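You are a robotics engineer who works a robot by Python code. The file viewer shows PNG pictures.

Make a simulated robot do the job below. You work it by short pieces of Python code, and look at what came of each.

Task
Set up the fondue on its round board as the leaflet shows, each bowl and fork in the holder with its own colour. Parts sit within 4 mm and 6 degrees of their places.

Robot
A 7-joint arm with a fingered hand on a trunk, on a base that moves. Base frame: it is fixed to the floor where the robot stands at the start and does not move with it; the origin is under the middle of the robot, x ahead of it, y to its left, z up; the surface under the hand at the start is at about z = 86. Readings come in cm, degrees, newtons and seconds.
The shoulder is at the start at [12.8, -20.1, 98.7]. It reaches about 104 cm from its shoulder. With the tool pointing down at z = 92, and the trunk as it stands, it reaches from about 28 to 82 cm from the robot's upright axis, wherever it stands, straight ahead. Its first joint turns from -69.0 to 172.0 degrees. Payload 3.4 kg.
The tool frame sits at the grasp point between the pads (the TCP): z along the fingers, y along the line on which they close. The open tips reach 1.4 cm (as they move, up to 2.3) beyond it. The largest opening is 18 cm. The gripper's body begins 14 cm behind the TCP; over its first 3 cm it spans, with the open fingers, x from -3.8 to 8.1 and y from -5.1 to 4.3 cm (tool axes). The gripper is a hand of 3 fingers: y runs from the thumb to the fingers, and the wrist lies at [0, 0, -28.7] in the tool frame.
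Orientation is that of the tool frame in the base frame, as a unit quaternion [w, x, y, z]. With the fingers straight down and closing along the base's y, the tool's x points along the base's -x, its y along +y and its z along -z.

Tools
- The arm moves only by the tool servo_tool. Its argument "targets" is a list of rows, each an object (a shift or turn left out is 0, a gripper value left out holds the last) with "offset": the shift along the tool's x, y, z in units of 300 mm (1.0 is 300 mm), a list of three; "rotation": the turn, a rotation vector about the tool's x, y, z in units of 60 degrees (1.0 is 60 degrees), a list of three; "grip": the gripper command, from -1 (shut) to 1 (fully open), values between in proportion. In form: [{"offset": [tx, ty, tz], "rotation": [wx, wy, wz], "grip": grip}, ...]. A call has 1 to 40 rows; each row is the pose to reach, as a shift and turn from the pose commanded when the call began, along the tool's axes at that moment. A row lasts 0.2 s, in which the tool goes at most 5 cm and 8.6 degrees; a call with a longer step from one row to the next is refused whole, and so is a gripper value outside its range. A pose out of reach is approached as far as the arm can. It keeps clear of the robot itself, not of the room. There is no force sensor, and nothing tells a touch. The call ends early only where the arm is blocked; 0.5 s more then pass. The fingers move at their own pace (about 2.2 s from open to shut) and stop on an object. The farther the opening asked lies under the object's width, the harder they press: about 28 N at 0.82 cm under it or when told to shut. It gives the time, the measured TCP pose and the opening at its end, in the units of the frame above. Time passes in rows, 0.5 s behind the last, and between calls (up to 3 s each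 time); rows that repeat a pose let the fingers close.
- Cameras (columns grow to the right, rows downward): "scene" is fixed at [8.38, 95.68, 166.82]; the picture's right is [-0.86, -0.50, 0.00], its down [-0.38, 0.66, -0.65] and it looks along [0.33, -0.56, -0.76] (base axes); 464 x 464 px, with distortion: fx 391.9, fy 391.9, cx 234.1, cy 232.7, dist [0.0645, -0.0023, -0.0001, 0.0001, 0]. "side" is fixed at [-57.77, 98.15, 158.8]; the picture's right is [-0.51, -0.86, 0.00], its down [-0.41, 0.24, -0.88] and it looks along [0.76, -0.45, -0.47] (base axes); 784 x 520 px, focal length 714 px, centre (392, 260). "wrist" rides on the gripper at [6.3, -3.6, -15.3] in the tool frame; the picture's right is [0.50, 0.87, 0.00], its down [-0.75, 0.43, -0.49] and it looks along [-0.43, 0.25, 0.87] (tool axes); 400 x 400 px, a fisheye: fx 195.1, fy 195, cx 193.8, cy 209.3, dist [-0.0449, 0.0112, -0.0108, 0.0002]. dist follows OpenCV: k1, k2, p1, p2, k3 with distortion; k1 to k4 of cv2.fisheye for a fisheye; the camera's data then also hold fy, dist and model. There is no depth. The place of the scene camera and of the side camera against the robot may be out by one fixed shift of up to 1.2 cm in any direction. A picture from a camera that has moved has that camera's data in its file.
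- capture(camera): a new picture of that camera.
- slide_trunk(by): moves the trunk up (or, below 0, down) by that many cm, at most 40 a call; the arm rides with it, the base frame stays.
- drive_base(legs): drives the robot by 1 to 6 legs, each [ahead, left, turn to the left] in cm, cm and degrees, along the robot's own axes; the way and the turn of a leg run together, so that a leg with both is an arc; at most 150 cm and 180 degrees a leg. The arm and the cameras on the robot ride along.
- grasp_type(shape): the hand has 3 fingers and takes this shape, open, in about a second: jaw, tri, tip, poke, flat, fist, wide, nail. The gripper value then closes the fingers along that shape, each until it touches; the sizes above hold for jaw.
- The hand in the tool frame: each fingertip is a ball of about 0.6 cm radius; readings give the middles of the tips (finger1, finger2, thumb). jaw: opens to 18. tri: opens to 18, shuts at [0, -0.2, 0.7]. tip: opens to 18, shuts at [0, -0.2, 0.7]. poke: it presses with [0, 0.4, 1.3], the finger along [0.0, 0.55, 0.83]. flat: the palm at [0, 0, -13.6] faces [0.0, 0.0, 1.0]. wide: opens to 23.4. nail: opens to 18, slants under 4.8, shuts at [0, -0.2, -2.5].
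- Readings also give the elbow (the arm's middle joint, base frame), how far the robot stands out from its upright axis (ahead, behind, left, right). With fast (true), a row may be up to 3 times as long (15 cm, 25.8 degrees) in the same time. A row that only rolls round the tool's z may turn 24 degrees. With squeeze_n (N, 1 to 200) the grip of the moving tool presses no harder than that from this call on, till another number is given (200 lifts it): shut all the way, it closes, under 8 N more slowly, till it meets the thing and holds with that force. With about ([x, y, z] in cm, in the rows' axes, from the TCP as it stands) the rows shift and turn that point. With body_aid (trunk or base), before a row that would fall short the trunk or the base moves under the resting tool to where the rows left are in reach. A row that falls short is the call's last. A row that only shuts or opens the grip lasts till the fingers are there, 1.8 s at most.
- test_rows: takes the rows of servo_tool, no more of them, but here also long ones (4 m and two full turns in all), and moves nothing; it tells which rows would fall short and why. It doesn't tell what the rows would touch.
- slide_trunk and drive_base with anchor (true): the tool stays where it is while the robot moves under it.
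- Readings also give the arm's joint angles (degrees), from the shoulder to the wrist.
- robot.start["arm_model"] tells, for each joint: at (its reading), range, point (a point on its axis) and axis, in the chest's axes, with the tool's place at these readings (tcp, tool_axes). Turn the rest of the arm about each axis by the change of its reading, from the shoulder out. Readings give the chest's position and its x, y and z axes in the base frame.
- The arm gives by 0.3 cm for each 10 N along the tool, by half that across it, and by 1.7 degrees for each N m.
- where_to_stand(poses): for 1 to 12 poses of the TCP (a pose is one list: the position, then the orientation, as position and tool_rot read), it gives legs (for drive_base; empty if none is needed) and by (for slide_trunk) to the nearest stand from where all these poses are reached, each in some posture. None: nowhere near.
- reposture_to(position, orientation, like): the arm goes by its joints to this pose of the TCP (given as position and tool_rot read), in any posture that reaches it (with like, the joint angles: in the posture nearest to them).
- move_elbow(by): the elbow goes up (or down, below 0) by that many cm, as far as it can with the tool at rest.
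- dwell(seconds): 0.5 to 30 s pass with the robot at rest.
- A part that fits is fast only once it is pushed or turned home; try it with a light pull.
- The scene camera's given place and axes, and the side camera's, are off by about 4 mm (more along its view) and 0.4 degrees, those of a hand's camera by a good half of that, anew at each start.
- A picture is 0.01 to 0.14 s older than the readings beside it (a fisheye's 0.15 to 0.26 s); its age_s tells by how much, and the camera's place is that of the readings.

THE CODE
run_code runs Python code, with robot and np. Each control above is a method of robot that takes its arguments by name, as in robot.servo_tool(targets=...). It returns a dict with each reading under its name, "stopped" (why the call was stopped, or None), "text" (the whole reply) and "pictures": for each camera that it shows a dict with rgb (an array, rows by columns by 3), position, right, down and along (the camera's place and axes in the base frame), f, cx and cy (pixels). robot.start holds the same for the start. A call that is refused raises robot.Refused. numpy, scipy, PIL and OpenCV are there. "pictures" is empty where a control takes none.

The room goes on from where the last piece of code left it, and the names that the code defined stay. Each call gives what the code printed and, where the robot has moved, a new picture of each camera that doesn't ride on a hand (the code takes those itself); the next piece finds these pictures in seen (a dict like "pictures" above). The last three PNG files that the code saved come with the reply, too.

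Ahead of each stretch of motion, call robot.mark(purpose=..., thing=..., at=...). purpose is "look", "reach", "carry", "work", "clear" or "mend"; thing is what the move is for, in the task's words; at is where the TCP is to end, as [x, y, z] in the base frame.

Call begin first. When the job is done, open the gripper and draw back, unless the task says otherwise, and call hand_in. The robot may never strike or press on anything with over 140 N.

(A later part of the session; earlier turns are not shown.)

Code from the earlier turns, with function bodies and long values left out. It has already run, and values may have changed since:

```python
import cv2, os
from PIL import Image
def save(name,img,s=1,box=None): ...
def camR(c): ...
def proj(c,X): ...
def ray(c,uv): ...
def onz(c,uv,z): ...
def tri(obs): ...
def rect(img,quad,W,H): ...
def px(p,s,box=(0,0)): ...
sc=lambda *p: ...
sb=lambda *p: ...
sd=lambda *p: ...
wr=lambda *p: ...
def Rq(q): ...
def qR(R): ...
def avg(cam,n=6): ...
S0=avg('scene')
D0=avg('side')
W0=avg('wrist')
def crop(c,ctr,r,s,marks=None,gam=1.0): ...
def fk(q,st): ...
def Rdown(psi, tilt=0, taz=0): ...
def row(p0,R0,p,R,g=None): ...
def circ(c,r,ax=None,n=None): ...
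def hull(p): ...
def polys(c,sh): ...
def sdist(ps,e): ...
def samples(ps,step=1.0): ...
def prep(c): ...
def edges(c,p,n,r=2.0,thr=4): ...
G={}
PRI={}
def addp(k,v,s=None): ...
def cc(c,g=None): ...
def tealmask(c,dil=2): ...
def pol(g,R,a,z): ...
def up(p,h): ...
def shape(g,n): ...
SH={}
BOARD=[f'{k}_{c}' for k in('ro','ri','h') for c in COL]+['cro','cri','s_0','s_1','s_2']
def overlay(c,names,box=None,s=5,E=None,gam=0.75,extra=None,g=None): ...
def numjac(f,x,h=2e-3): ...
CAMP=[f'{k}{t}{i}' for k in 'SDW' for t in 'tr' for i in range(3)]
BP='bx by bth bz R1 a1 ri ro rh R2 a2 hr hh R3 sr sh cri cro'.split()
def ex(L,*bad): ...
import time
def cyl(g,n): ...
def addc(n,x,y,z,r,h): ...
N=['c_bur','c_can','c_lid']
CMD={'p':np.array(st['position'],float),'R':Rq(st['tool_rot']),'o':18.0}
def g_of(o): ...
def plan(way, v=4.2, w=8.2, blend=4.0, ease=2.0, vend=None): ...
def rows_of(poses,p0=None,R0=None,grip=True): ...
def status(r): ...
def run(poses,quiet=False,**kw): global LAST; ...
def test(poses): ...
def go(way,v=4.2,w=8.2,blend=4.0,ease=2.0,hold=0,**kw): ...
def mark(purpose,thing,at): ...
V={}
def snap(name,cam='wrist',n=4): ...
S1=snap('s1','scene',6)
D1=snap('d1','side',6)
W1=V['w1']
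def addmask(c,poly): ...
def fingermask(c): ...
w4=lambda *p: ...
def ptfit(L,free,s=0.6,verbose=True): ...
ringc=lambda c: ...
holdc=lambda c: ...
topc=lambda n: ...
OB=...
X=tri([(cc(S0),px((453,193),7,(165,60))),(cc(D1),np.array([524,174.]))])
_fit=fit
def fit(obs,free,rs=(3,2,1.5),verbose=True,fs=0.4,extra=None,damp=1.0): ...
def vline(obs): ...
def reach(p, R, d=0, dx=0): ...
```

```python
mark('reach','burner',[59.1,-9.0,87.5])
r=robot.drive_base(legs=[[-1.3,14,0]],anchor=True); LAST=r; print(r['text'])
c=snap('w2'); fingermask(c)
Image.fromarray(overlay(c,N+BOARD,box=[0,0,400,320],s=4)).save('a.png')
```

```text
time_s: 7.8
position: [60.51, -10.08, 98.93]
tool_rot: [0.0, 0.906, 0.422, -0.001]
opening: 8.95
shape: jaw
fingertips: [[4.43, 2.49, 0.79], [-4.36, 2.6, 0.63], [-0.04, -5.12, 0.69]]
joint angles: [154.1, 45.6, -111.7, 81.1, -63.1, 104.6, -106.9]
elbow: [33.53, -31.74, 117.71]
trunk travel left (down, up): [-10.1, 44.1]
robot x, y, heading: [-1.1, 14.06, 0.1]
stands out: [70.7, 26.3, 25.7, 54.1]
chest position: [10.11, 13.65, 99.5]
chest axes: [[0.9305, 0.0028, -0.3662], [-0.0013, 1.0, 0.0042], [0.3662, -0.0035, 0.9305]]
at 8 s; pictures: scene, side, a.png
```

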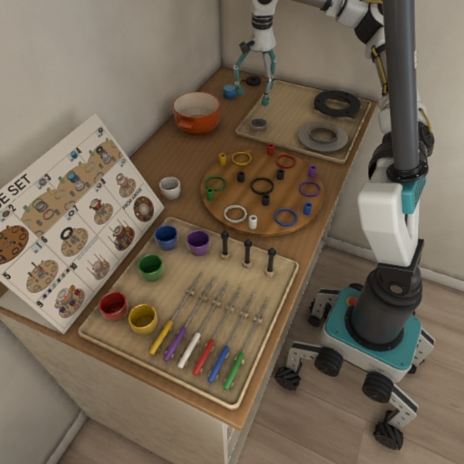

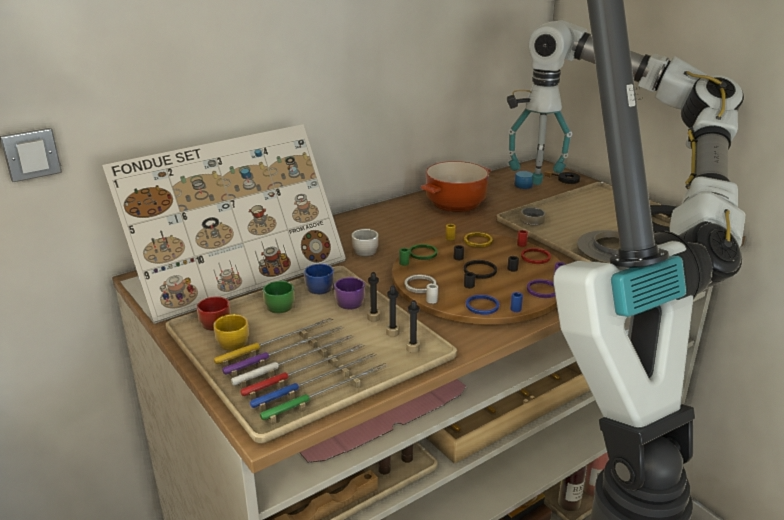

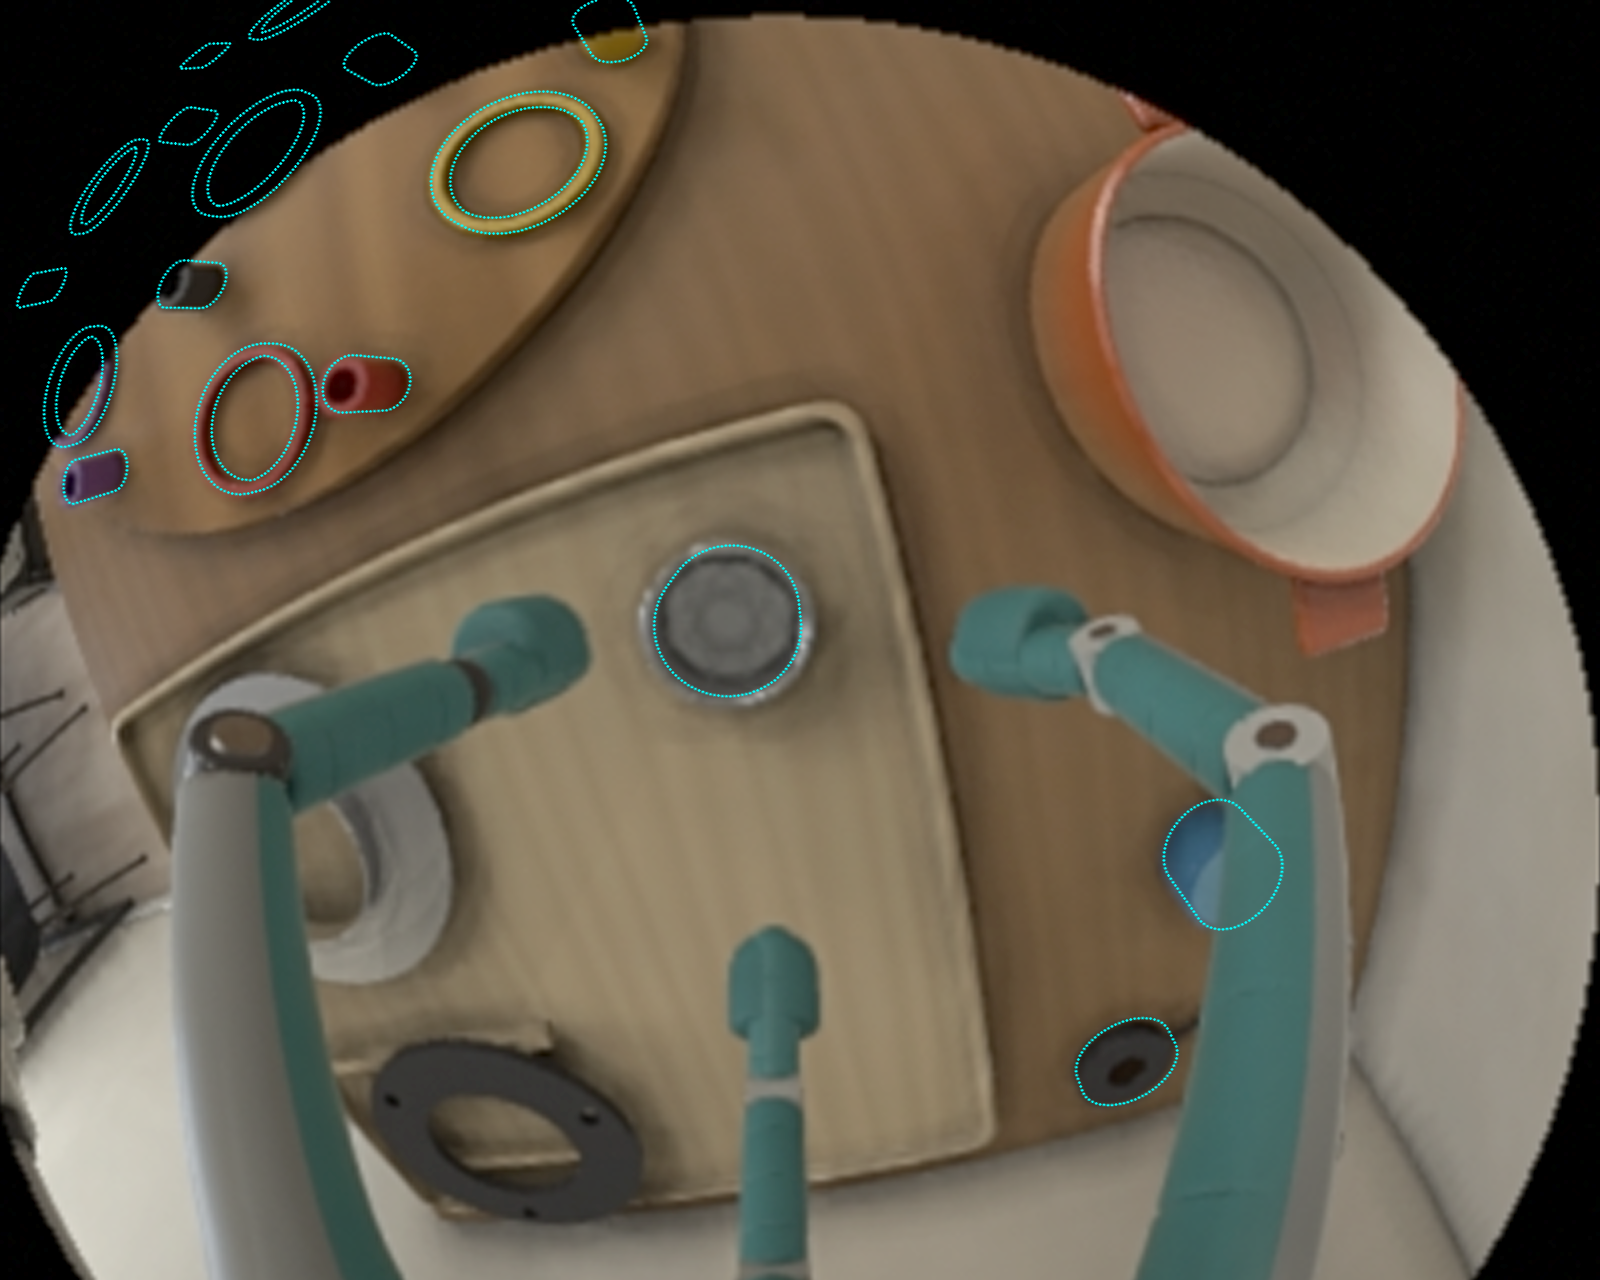

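```python
CMD['p']=np.array([60.5,-10.05,98.97])
mark('reach','burner',[59.1,-9.0,89.1])
ps=plan([([59.1,-9.0,93.5],None,8.0),([59.1,-9.0,89.1],None,7.6)],v=3.0,blend=2)
ps+=[ps[-1],(ps[-1][0],ps[-1][1],0.0)]
run(ps,squeeze_n=10)
c=snap('w3'); fingermask(c)
Image.fromarray(overlay(c,['c_bur'],box=[100,100,300,300],s=5)).save('a.png')
```

```text
t 14.2 stop None pos [58.9, -8.86, 89.3] err [-0.2   0.14  0.2 ] rot err [-0.05  0.1  -0.05] open 0.21
   q [149.1, 50.3, -113.7, 93.9, -66.8, 95.0, -100.4] elbow [33.79, -33.73, 114.39] chest [10.17, 13.57, 99.32] tips [[0.47, 0.18, 0.84], [-0.54, 0.19, 0.75], [-0.04, -1.33, 0.74]]
at 14 s; pictures: scene, side, a.png
```

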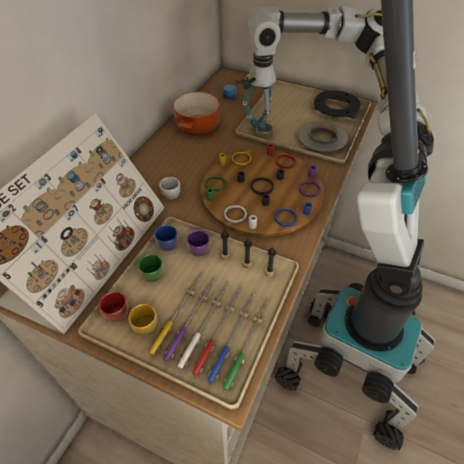

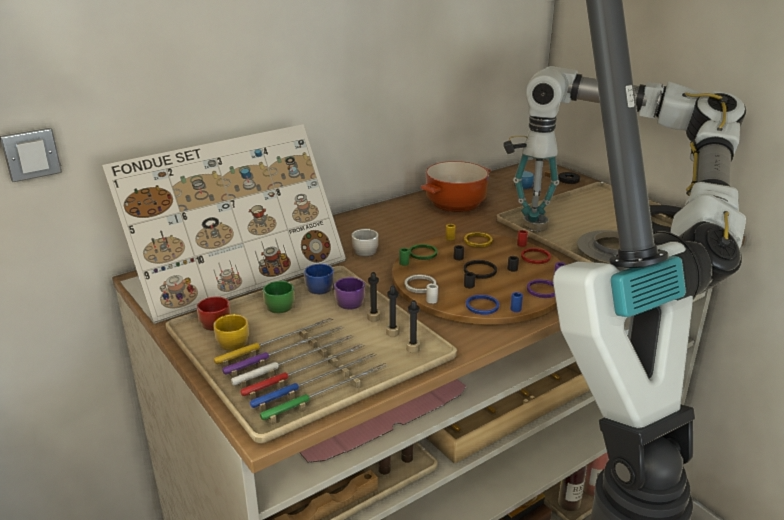

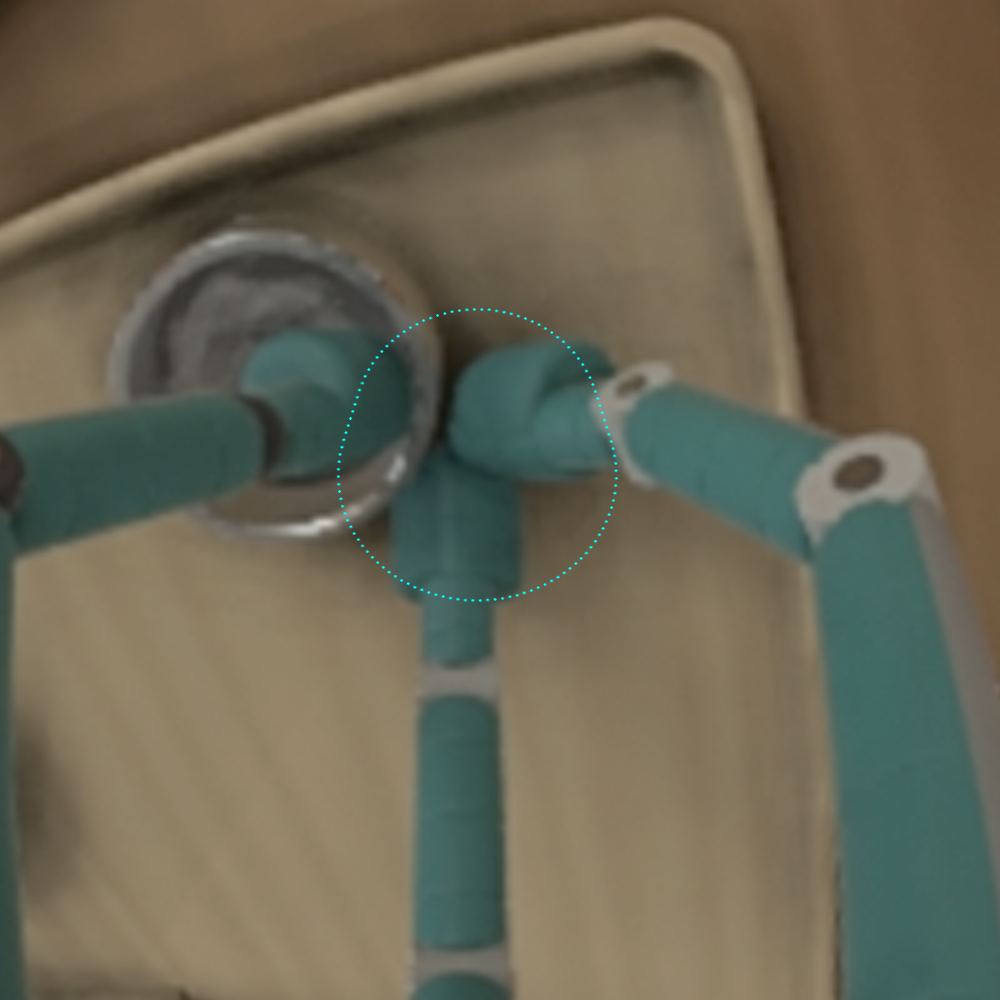

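```python
W3=V['w3']; W2=V['w2']; S3=snap('s3','scene'); D3=snap('d3','side')
print(LAST['text'])
Tt=np.array(LAST['position'])+np.array(LAST['fingertips'])@Rq(LAST['tool_rot']).T; print(Tt)
Image.fromarray(np.hstack([crop(S3,proj(cc(S3),[58,-8,89])[0],20,18,proj(cc(S3),Tt),0.7),crop(D3,proj(cc(D3),[58,-8,89])[0],24,15,proj(cc(D3),Tt),0.7)])).save('a.png')
Image.fromarray(np.hstack([overlay(S1,['c_bur'],box=[238,104,278,144],s=18),overlay(D1,['c_bur'],box=[508,192,556,240],s=15)])).save('b.png')
Image.fromarray(crop(W3,[175,185],70,9,proj(cc(W3),Tt),0.7)).save('c.png')
```

```text
time_s: 14.2
position: [58.9, -8.86, 89.3]
tool_rot: [0.0, 0.906, 0.422, -0.001]
opening: 0.21
shape: jaw
fingertips: [[0.47, 0.18, 0.84], [-0.54, 0.19, 0.75], [-0.04, -1.33, 0.74]]
joint angles: [149.1, 50.3, -113.7, 93.9, -66.8, 95.0, -100.4]
elbow: [33.79, -33.73, 114.39]
joints allow a turn about the tool's z of: [280.0, -70.0]
trunk travel left (down, up): [-10.1, 44.1]
robot x, y, heading: [-1.1, 14.06, 0.1]
stands out: [69.3, 26.2, 25.7, 56.6]
chest position: [10.17, 13.57, 99.32]
chest axes: [[0.9294, 0.0029, -0.3691], [-0.0013, 1.0, 0.0046], [0.3691, -0.0038, 0.9294]]
[[59.33868375 -8.61674995 88.45899704]
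 [58.69662218 -9.39625325 88.55082051]
 [57.85481821 -8.03545995 88.56119777]]
at 14 s; pictures: a.png, b.png, c.png
```

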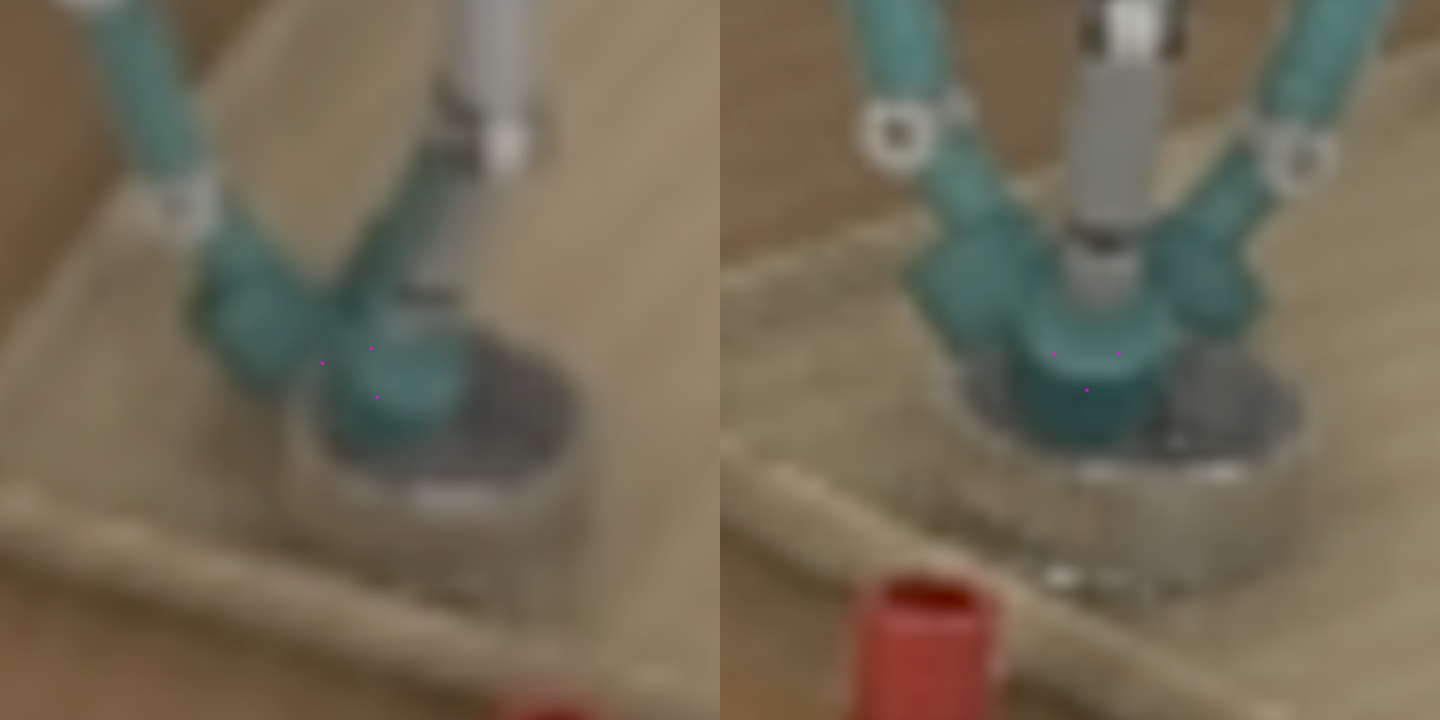

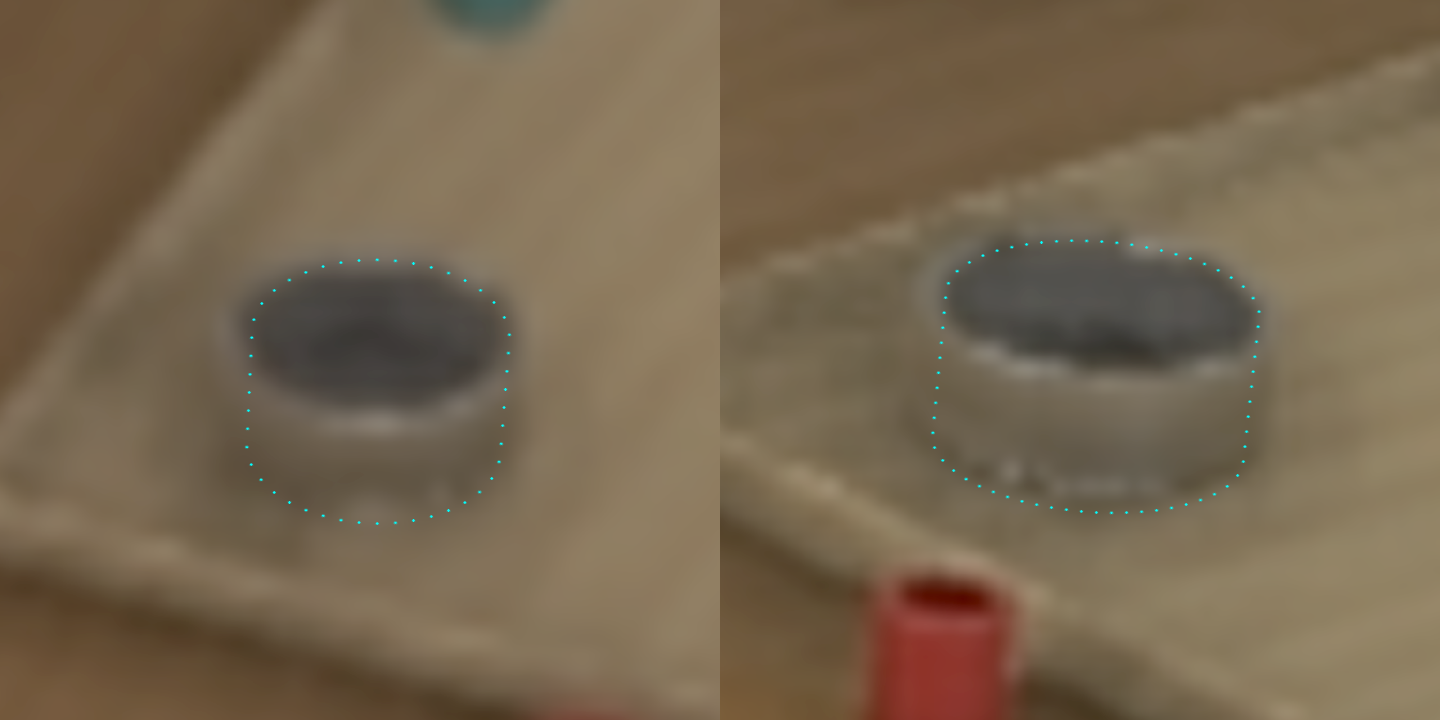

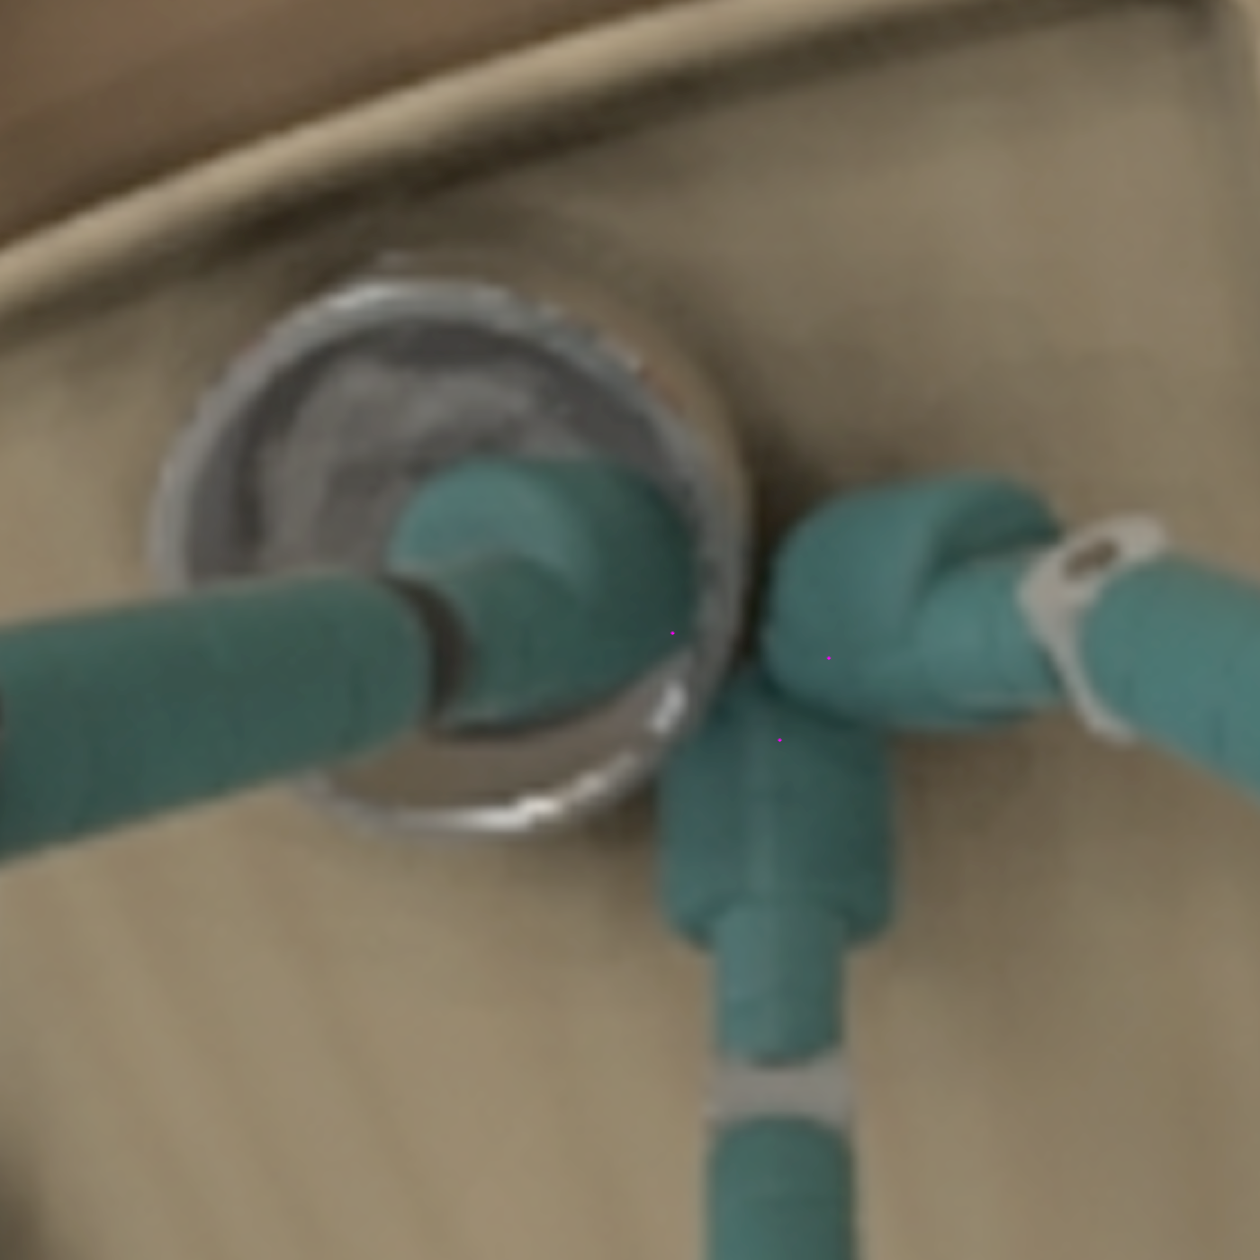

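```python
def rim(g,n):
    n,_,k=n.partition(':'); return ('hull',[circ([g[n+'x'],g[n+'y'],g[n.rstrip('23')+'zt']],g[n.rstrip('23')+k])])
SH['rim']=rim
X=onz(cc(W3),px((441,560),9,(105,115)),89.2)[0]; print(X)
for k,v in dict(buzt=89.2,buri=2.45,buro=2.8,bux=59.12,buy=-9.0,bu2x=X[0],bu2y=X[1]).items(): addp(k,v)
addmask(W3,[[100,179],[150,176],[160,196],[100,215]])
E=fit([(W1,['rim_bu:ri','rim_bu:ro']),(W2,['rim_bu:ri','rim_bu:ro']),(W3,['rim_bu2:ri','rim_bu2:ro'])],['buzt','buri','buro','bux','buy','bu2x','bu2y'],rs=(1.5,1,1))
Image.fromarray(np.hstack([overlay(W1,['rim_bu:ri','rim_bu:ro'],box=[147,120,217,190],s=10),overlay(W3,['rim_bu2:ri','rim_bu2:ro'],box=[115,137,195,217],s=8.75)])).save('a.png')
Image.fromarray(np.hstack([overlay(S3,['rim_bu2:ri'],box=[243,107,283,147],s=18),overlay(D3,['rim_bu2:ri'],box=[508,195,556,243],s=15)])).save('b.png')
```

```text
[55.91993611 -6.63808251 89.2       ]
buzt 89.09±0.24; buri 2.56±0.03; buro 2.89±0.03; bux 59.11±0.03; buy -8.98±0.06; bu2x 55.79±0.07; bu2y -6.79±0.07
med px [0.36, 0.45, 0.38]
at 14 s; pictures: a.png, b.png
```

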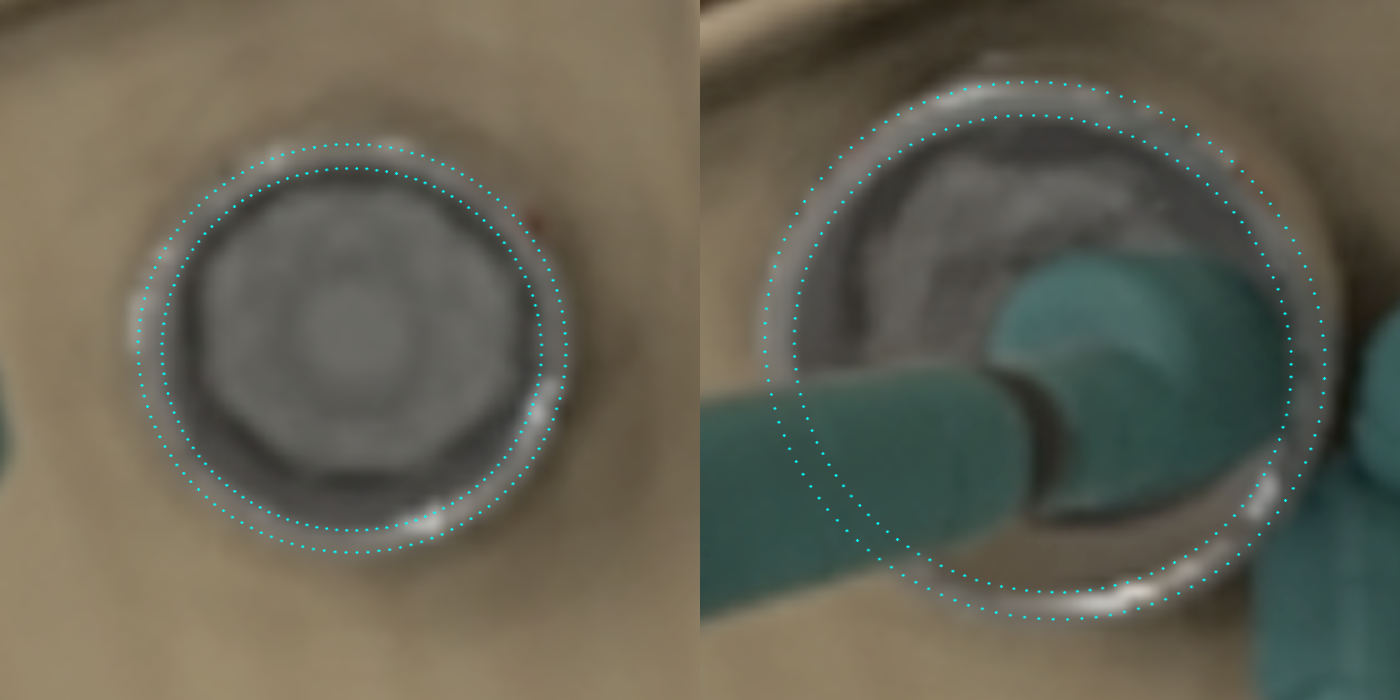

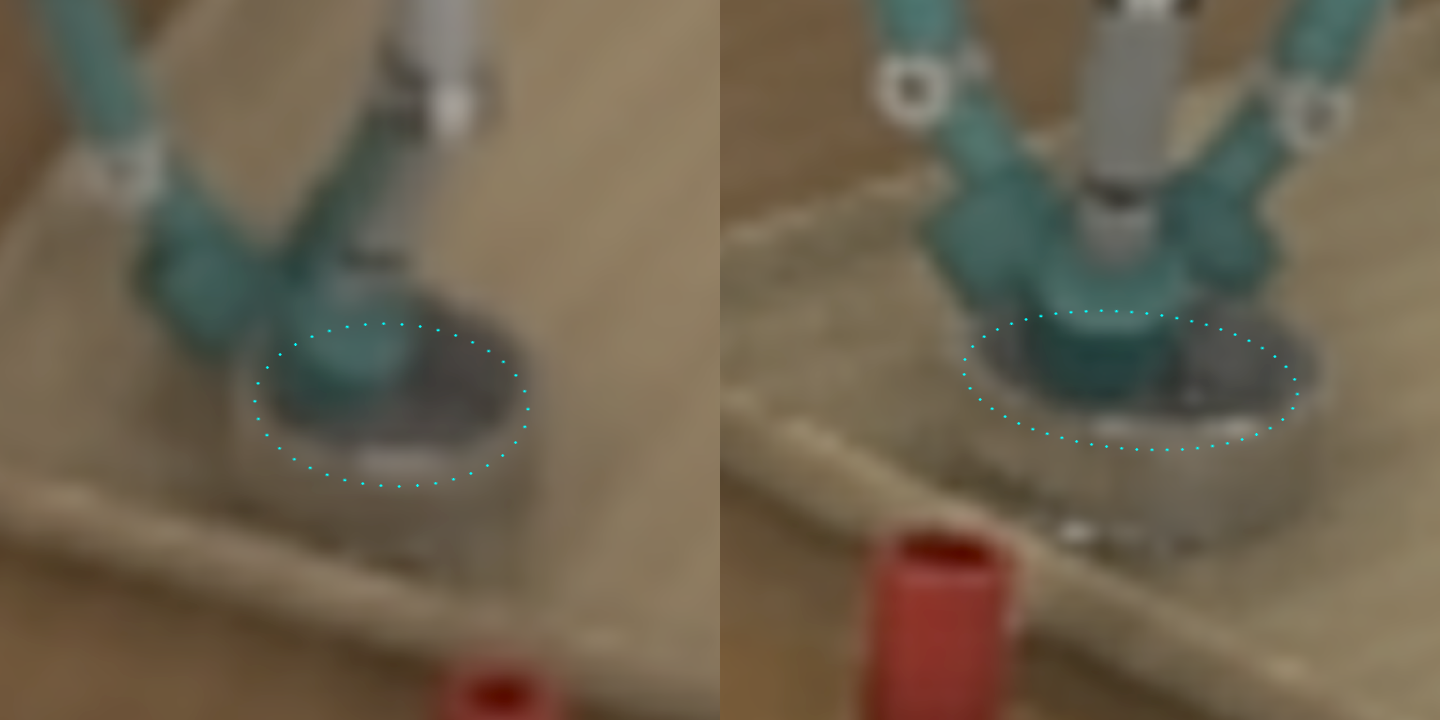

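```python
Image.fromarray(overlay(W3,BOARD+['c_lid','c_can'],box=[0,0,400,380],s=3.5)).save('a.png')
def ortho(c,x0,x1,y0,y1,z,res=0.05,g=None):
    xs=np.arange(x0,x1,res); ys=np.arange(y1,y0,-res); X,Y=np.meshgrid(xs,ys)
    uv=proj(cc(c,g),np.stack([X.ravel(),Y.ravel(),np.full(X.size,z)],1)).astype(np.float32)
    return cv2.remap(c['rgb'],uv[:,0].reshape(X.shape),uv[:,1].reshape(X.shape),cv2.INTER_CUBIC)
def ncc(a,b,s=20):
    a=a.astype(np.float32).mean(2); b=b.astype(np.float32).mean(2)
    a=a-cv2.GaussianBlur(a,(0,0),s); b=b-cv2.GaussianBlur(b,(0,0),s); return float((a*b).sum()/np.sqrt((a*a).sum()*(b*b).sum()))
for nm,bx in (('tray rim x',(63.5,67.5,-22,-14)),('tray rim y',(44,52,-7.5,-3)),('tray corner',(62,66,-5,-1)),('table grain',(65,71,-1,6))):
    zs=np.arange(85.5,89.5,0.1)
    for A_ in (W1,W2):
        v=[ncc(ortho(A_,*bx,z),ortho(W3,*bx,z)) for z in zs]; print(nm,zs[np.argmax(v)].round(1),round(max(v),2))
Image.fromarray(np.hstack([ortho(c,42,74,-24,8,87.5) for c in (W2,W3)])).save('b.png')
```

```text
tray rim x 88.5 0.85
tray rim x 89.2 0.82
tray rim y 85.5 0.6
tray rim y 85.5 0.28
tray corner 87.8 0.55
tray corner 88.7 0.25
table grain 86.9 0.9
table grain 87.2 0.9
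at 14 s; pictures: a.png, b.png
```

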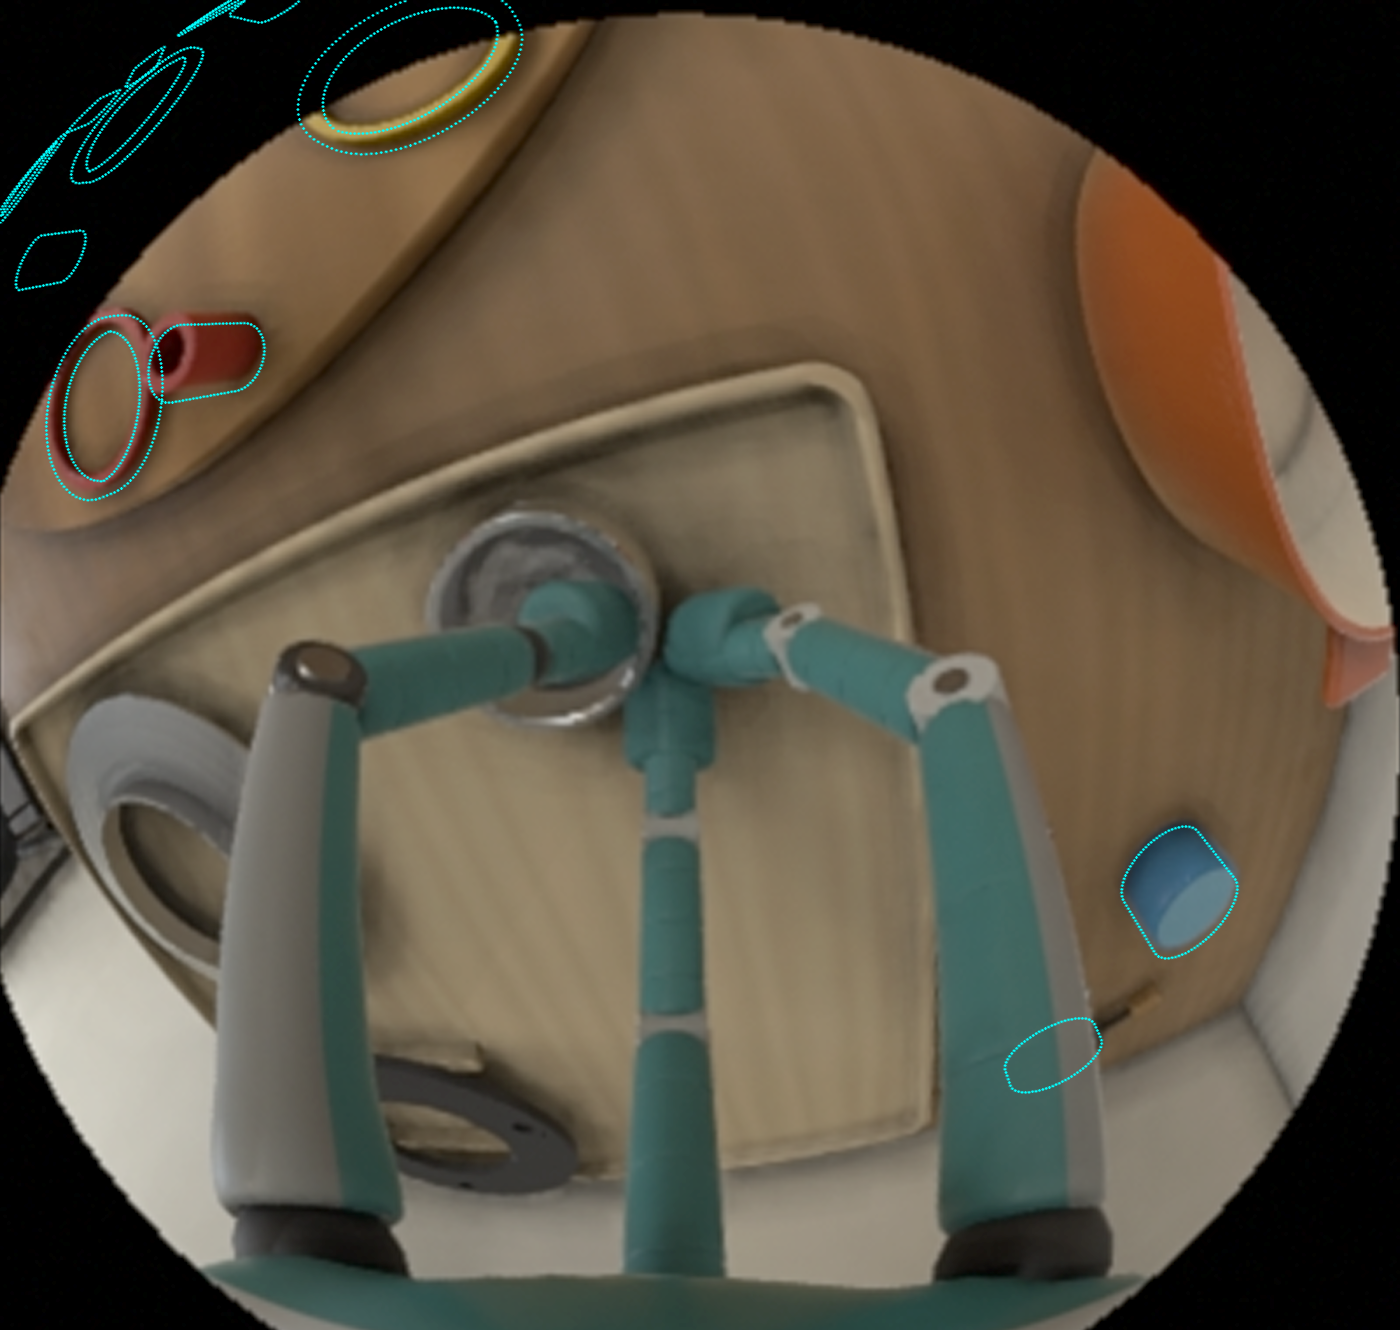

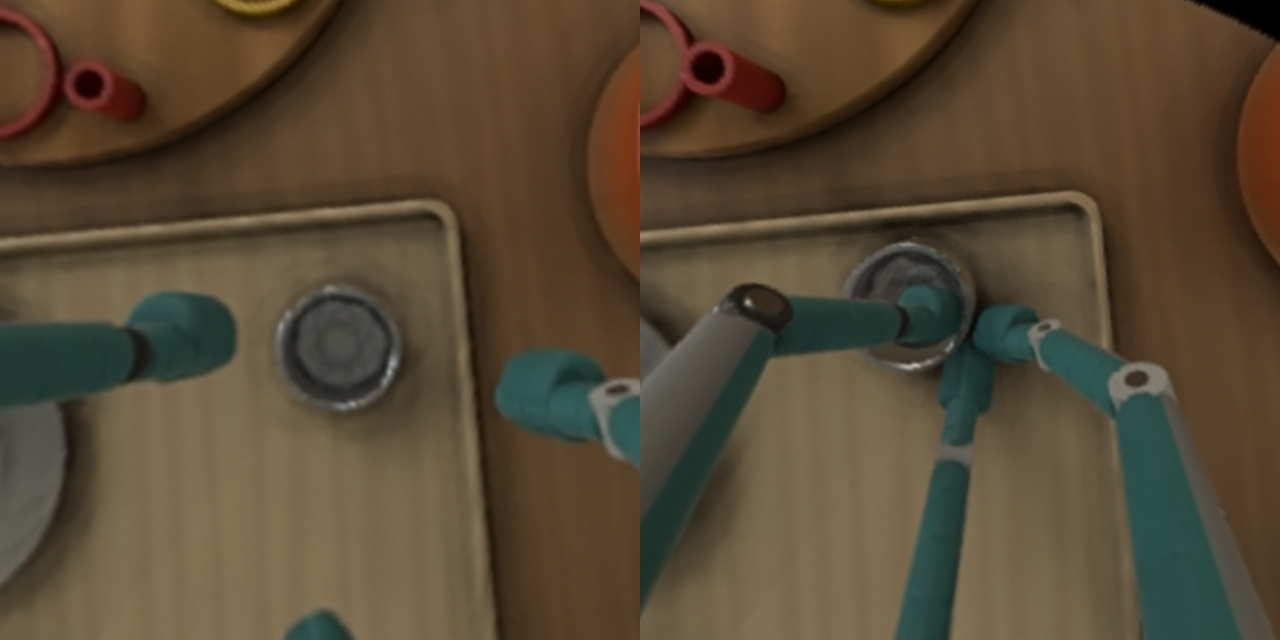

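```python
def addview(c,name,st_=0.1,sr=0.12):
    c['id']=name
    for i in range(3): addp(f'{name}t{i}',0,st_); addp(f'{name}r{i}',0,sr)
    return vp(name)
def vp(*names): return [f'{n}{t}{i}' for n in names for t in 'tr' for i in range(3)]
for c,n in ((W0,'w0'),(W1,'w1'),(W2,'w2'),(W3,'w3')): addview(c,n,0.15,0.15)
# board edge, tray rim, pot
SH['brd']=lambda g,i:('hull',[circ(pol(g,0,0,g['bz']),g['BR'],n=120),circ(pol(g,0,0,g['bz']-g['Bt']),g['BR'],n=120)])
G['w3t1']=-0.25
RY=['ro_yellow','ri_yellow','ro_red','ri_red','h_red']
OB=[(S1,BOARD+N[1:]),(D1,BOARD+N[1:]),(W0,ex(BOARD,'red','h_purple','ro_yellow','ri_yellow')+['c_can']),(W1,RY+['h_purple','rim_bu:ri','c_lid','c_can']),(W2,RY+['h_purple','rim_bu:ri','c_lid','c_can']),(W3,RY+['c_can','rim_bu2:ri']),(S3,['rim_bu2:ri']),(D3,['rim_bu2:ri']),(S1,['rim_bu:ri']),(D1,['rim_bu:ri'])]
G['bu2y']-=0.3; G['bu2x']+=0.1
t=time.time()
E=fit(OB,CAMP+vp('w0','w1','w2','w3')+['bx','by','bz','bth','R1','R2','R3','buzt','buri','bux','buy','bu2x','bu2y']+[n+k for n in('can','lid') for k in 'xyzrh'],rs=(2,1.2)); print(time.time()-t)
for c in (W1,W2,W3):
    s_=c['st']; p,Rt,J,A=fk(s_['joint angles'],s_); R=Rq(s_['tool_rot'])
    print('fk-reading',(p-s_['position']).round(2),'cam in tool',(R.T@(c['position']-s_['position'])).round(2), (camR(c)@R).round(3).ravel())
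```

```text
St0 -0.29±0.31; St1 0.56±0.24; St2 0.94±0.30; Sr0 0.28±0.09; Sr1 -0.07±0.14; Sr2 0.27±0.14; Dt0 -0.56±0.31; Dt1 0.21±0.31; Dt2 0.89±0.25; Dr0 0.06±0.06; Dr1 0.30±0.13; Dr2 0.18±0.09; Wt0 0.34±0.10; Wt1 0.26±0.13; Wt2 -0.23±0.16; Wr0 0.00±0.13; Wr1 0.04±0.12; Wr2 0.14±0.14; w0t0 0.16±0.14; w0t1 0.04±0.14; w0t2 0.09±0.11; w0r0 0.19±0.13; w0r1 0.07±0.12; w0r2 0.01±0.11; w1t0 0.08±0.09; w1t1 0.16±0.09; w1t2 -0.01±0.08; w1r0 -0.10±0.11; w1r1 0.04±0.10; w1r2 0.00±0.09; w2t0 0.13±0.09; w2t1 0.30±0.09; w2t2 0.05±0.08; w2r0 -0.07±0.12; w2r1 -0.04±0.10; w2r2 0.05±0.09; w3t0 0.07±0.09; w3t1 -0.05±0.09; w3t2 0.11±0.09; w3r0 -0.02±0.13; w3r1 -0.06±0.11; w3r2 -0.00±0.11; bx 43.97±0.10; by 18.09±0.11; bz 88.38±0.19; bth 5.48±0.14; R1 13.85±0.03; R2 15.87±0.03; R3 6.83±0.03; buzt 89.48±0.19; buri 2.53±0.01; bux 59.39±0.11; buy -8.68±0.12; bu2x 56.09±0.11; bu2y -6.88±0.12; canx 79.26±0.17; cany -22.50±0.19; canz 86.50±0.23; canr 2.48±0.05; canh 4.04±0.15; lidx 76.02±0.19; lidy -35.68±0.25; lidz 86.57±0.23; lidr 2.91±0.04; lidh 1.13±0.09
med px [0.22, 0.18, 0.22, 0.2, 0.22, 0.27, 0.3, 0.25, 0.22, 0.18]
32.98053574562073
fk-reading [-0.38 -0.13  0.33] cam in tool [  6.23  -3.47 -15.52] [ 0.502  0.865  0.002 -0.752  0.438 -0.493 -0.427  0.246  0.87 ]
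fk-reading [-0.38  0.01  0.34] cam in tool [  6.19  -3.6  -15.42] [ 0.501  0.866  0.    -0.754  0.436 -0.492 -0.426  0.246  0.871]
fk-reading [-0.33 -0.08  0.22] cam in tool [  6.31  -3.66 -15.18] [ 0.501  0.865  0.001 -0.754  0.438 -0.49  -0.425  0.245  0.872]
at 14 s; pictures: none, as the robot has not moved
```

```python
mark('carry','burner',[46.8,16.1,90.7])
p=CMD['p']
go([(p+[0,0,7.5],None,None),([46.9,16.0,97],None,None),([46.9,16.0,93.2],None,None)],blend=3.5)
def wsnap(name):
    c=snap(name); s_=c['st']; R=Rq(s_['tool_rot'])
    # average the picture's camera place with the one from the arm's reading
    c['pic_pos']=c['position'].copy(); c['position']=0.5*c['position']+0.5*(np.array(s_['position'])+R@[6.27,-3.6,-15.33])
    c['cmd']=dict(CMD); fmask(c); addview(c,name,0.09,0.1); return c
def fmask(c):
    im=c['rgb'].astype(int); yy,xx=np.mgrid[:400,:400]
    s_=c['st']; tips=np.array(s_['fingertips']); m=np.zeros((400,400),np.uint8); m[358:]=1
    c['mask']=tealmask(c,3)|(m>0)|(np.hypot(xx-193.8,yy-209.3)>201)
c=wsnap('w4')
Image.fromarray(overlay(c,BOARD,box=[0,0,400,380],s=3.5)).save('a.png')
```

```text
t 17.1 stop None pos [46.65, 16.04, 93.3] err [-0.25  0.04  0.1 ] rot err [-0.1  -0.05 -0.05] open 0.34
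   q [151.7, 24.1, -102.6, 102.3, -53.7, 88.0, -66.7] elbow [39.94, -18.72, 121.58] chest [10.16, 13.7, 99.26] tips [[0.44, -0.06, 0.71], [-0.36, -0.01, 0.83], [-0.02, -1.12, 0.68]]
at 17 s; pictures: scene, side, a.png
```

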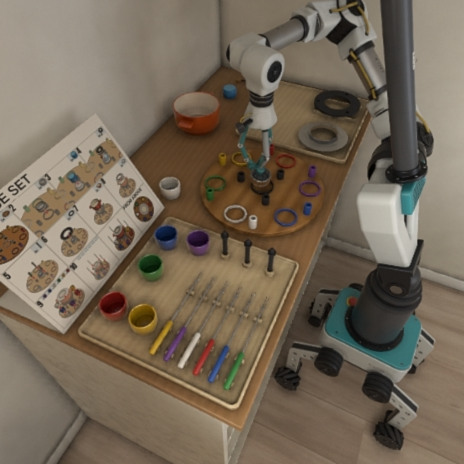

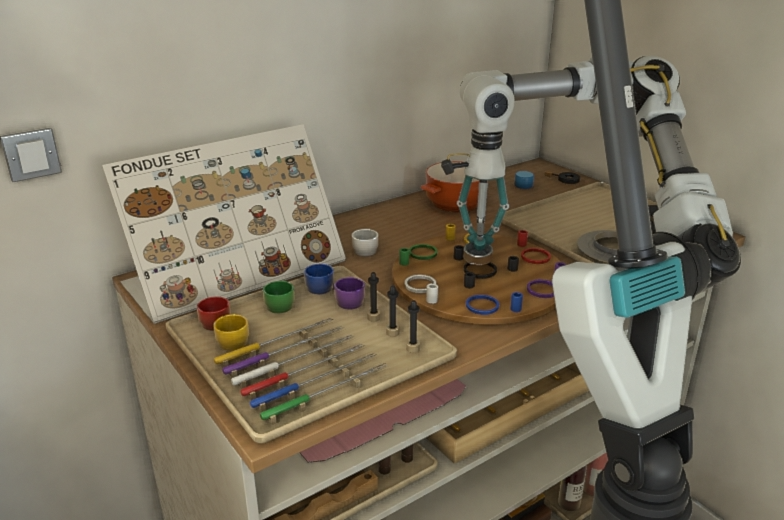

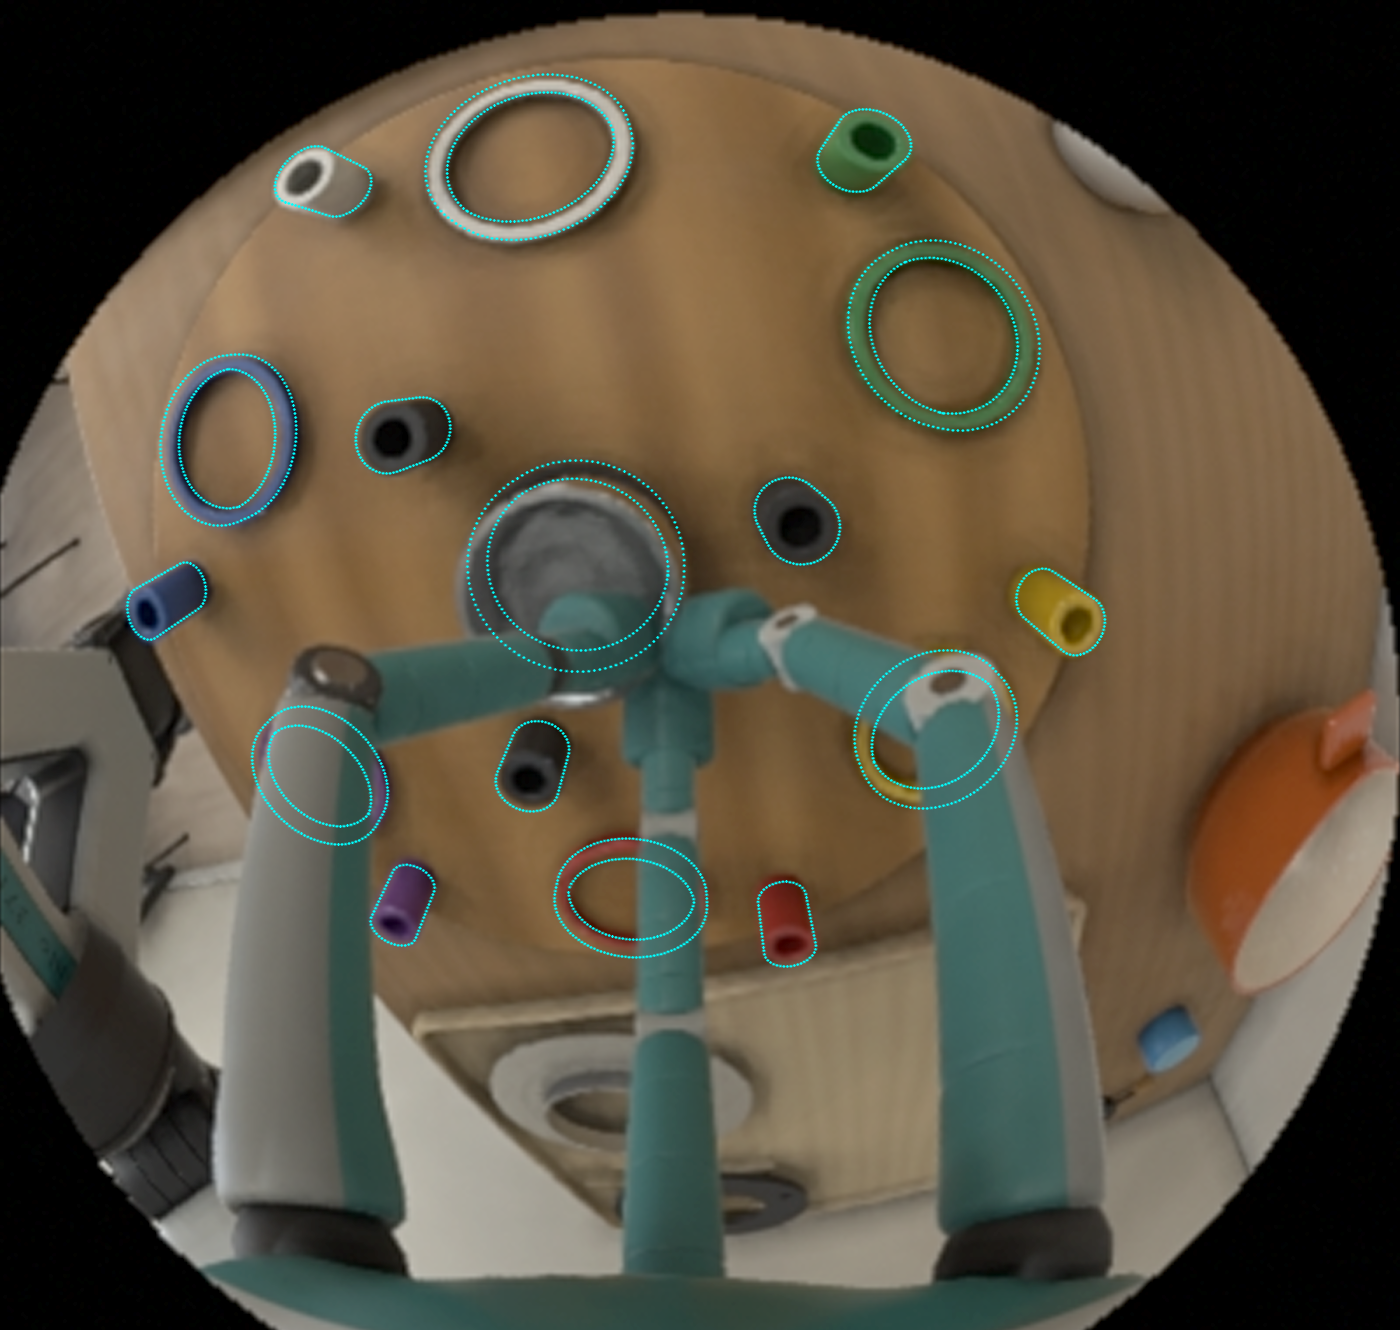

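```python
W4=V['w4']; S4=snap('s4','scene'); D4=snap('d4','side')
addmask(W4,[[80,185],[110,185],[105,345],[60,345]]); addmask(W4,[[258,186],[290,186],[316,345],[265,345]])
B4=ex(BOARD,'ro_purple','ri_purple','ro_yellow','ri_yellow','cro','cri')
OB=[(S1,BOARD),(D1,BOARD),(W0,ex(BOARD,'red','h_purple','ro_yellow','ri_yellow')),(W1,RY+['h_purple']),(W2,RY+['h_purple']),(W3,RY),(W4,B4)]
t=time.time()
E=fit(OB,CAMP+vp('w0','w1','w2','w3','w4')+BP,rs=(1.2,)); print(time.time()-t)
Image.fromarray(np.hstack([crop(S4,proj(cc(S4),[44,18,91])[0],20,18,None,0.7),crop(D4,proj(cc(D4),[44,18,91])[0],26,720/52,None,0.7)])).save('a.png')
Image.fromarray(crop(W4,[170,170],50,12,None,0.7)).save('b.png')
```

```text
St0 -0.32±0.34; St1 1.05±0.33; St2 1.15±0.35; Sr0 0.20±0.13; Sr1 -0.05±0.16; Sr2 0.24±0.13; Dt0 -0.65±0.35; Dt1 0.77±0.37; Dt2 1.12±0.28; Dr0 0.05±0.07; Dr1 0.21±0.12; Dr2 0.13±0.09; Wt0 0.59±0.11; Wt1 0.24±0.13; Wt2 -0.30±0.17; Wr0 0.22±0.10; Wr1 0.19±0.11; Wr2 0.07±0.13; w0t0 0.23±0.14; w0t1 -0.00±0.14; w0t2 0.06±0.11; w0r0 0.19±0.12; w0r1 0.10±0.12; w0r2 0.10±0.10; w1t0 0.13±0.09; w1t1 0.14±0.09; w1t2 0.06±0.08; w1r0 -0.07±0.13; w1r1 -0.02±0.11; w1r2 -0.03±0.11; w2t0 0.16±0.09; w2t1 0.23±0.09; w2t2 0.09±0.08; w2r0 -0.12±0.13; w2r1 -0.04±0.11; w2r2 -0.03±0.11; w3t0 0.08±0.08; w3t1 -0.08±0.09; w3t2 0.05±0.08; w3r0 -0.00±0.14; w3r1 -0.07±0.12; w3r2 0.02±0.12; w4t0 0.05±0.07; w4t1 0.16±0.07; w4t2 0.02±0.06; w4r0 0.04±0.09; w4r1 0.04±0.08; w4r2 -0.02±0.08; bx 44.18±0.10; by 18.14±0.10; bth 5.48±0.17; bz 88.33±0.21; R1 13.93±0.04; a1 79.82±0.11; ri 2.67±0.01; ro 3.10±0.01; rh 0.67±0.02; R2 15.93±0.05; a2 102.89±0.11; hr 1.02±0.01; hh 2.84±0.03; R3 6.82±0.02; sr 1.08±0.01; sh 2.35±0.05; cri 2.94±0.03; cro 3.39±0.03
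med px [0.25, 0.19, 0.25, 0.24, 0.22, 0.24, 0.42]
15.18405818939209
at 17 s; pictures: a.png, b.png
```

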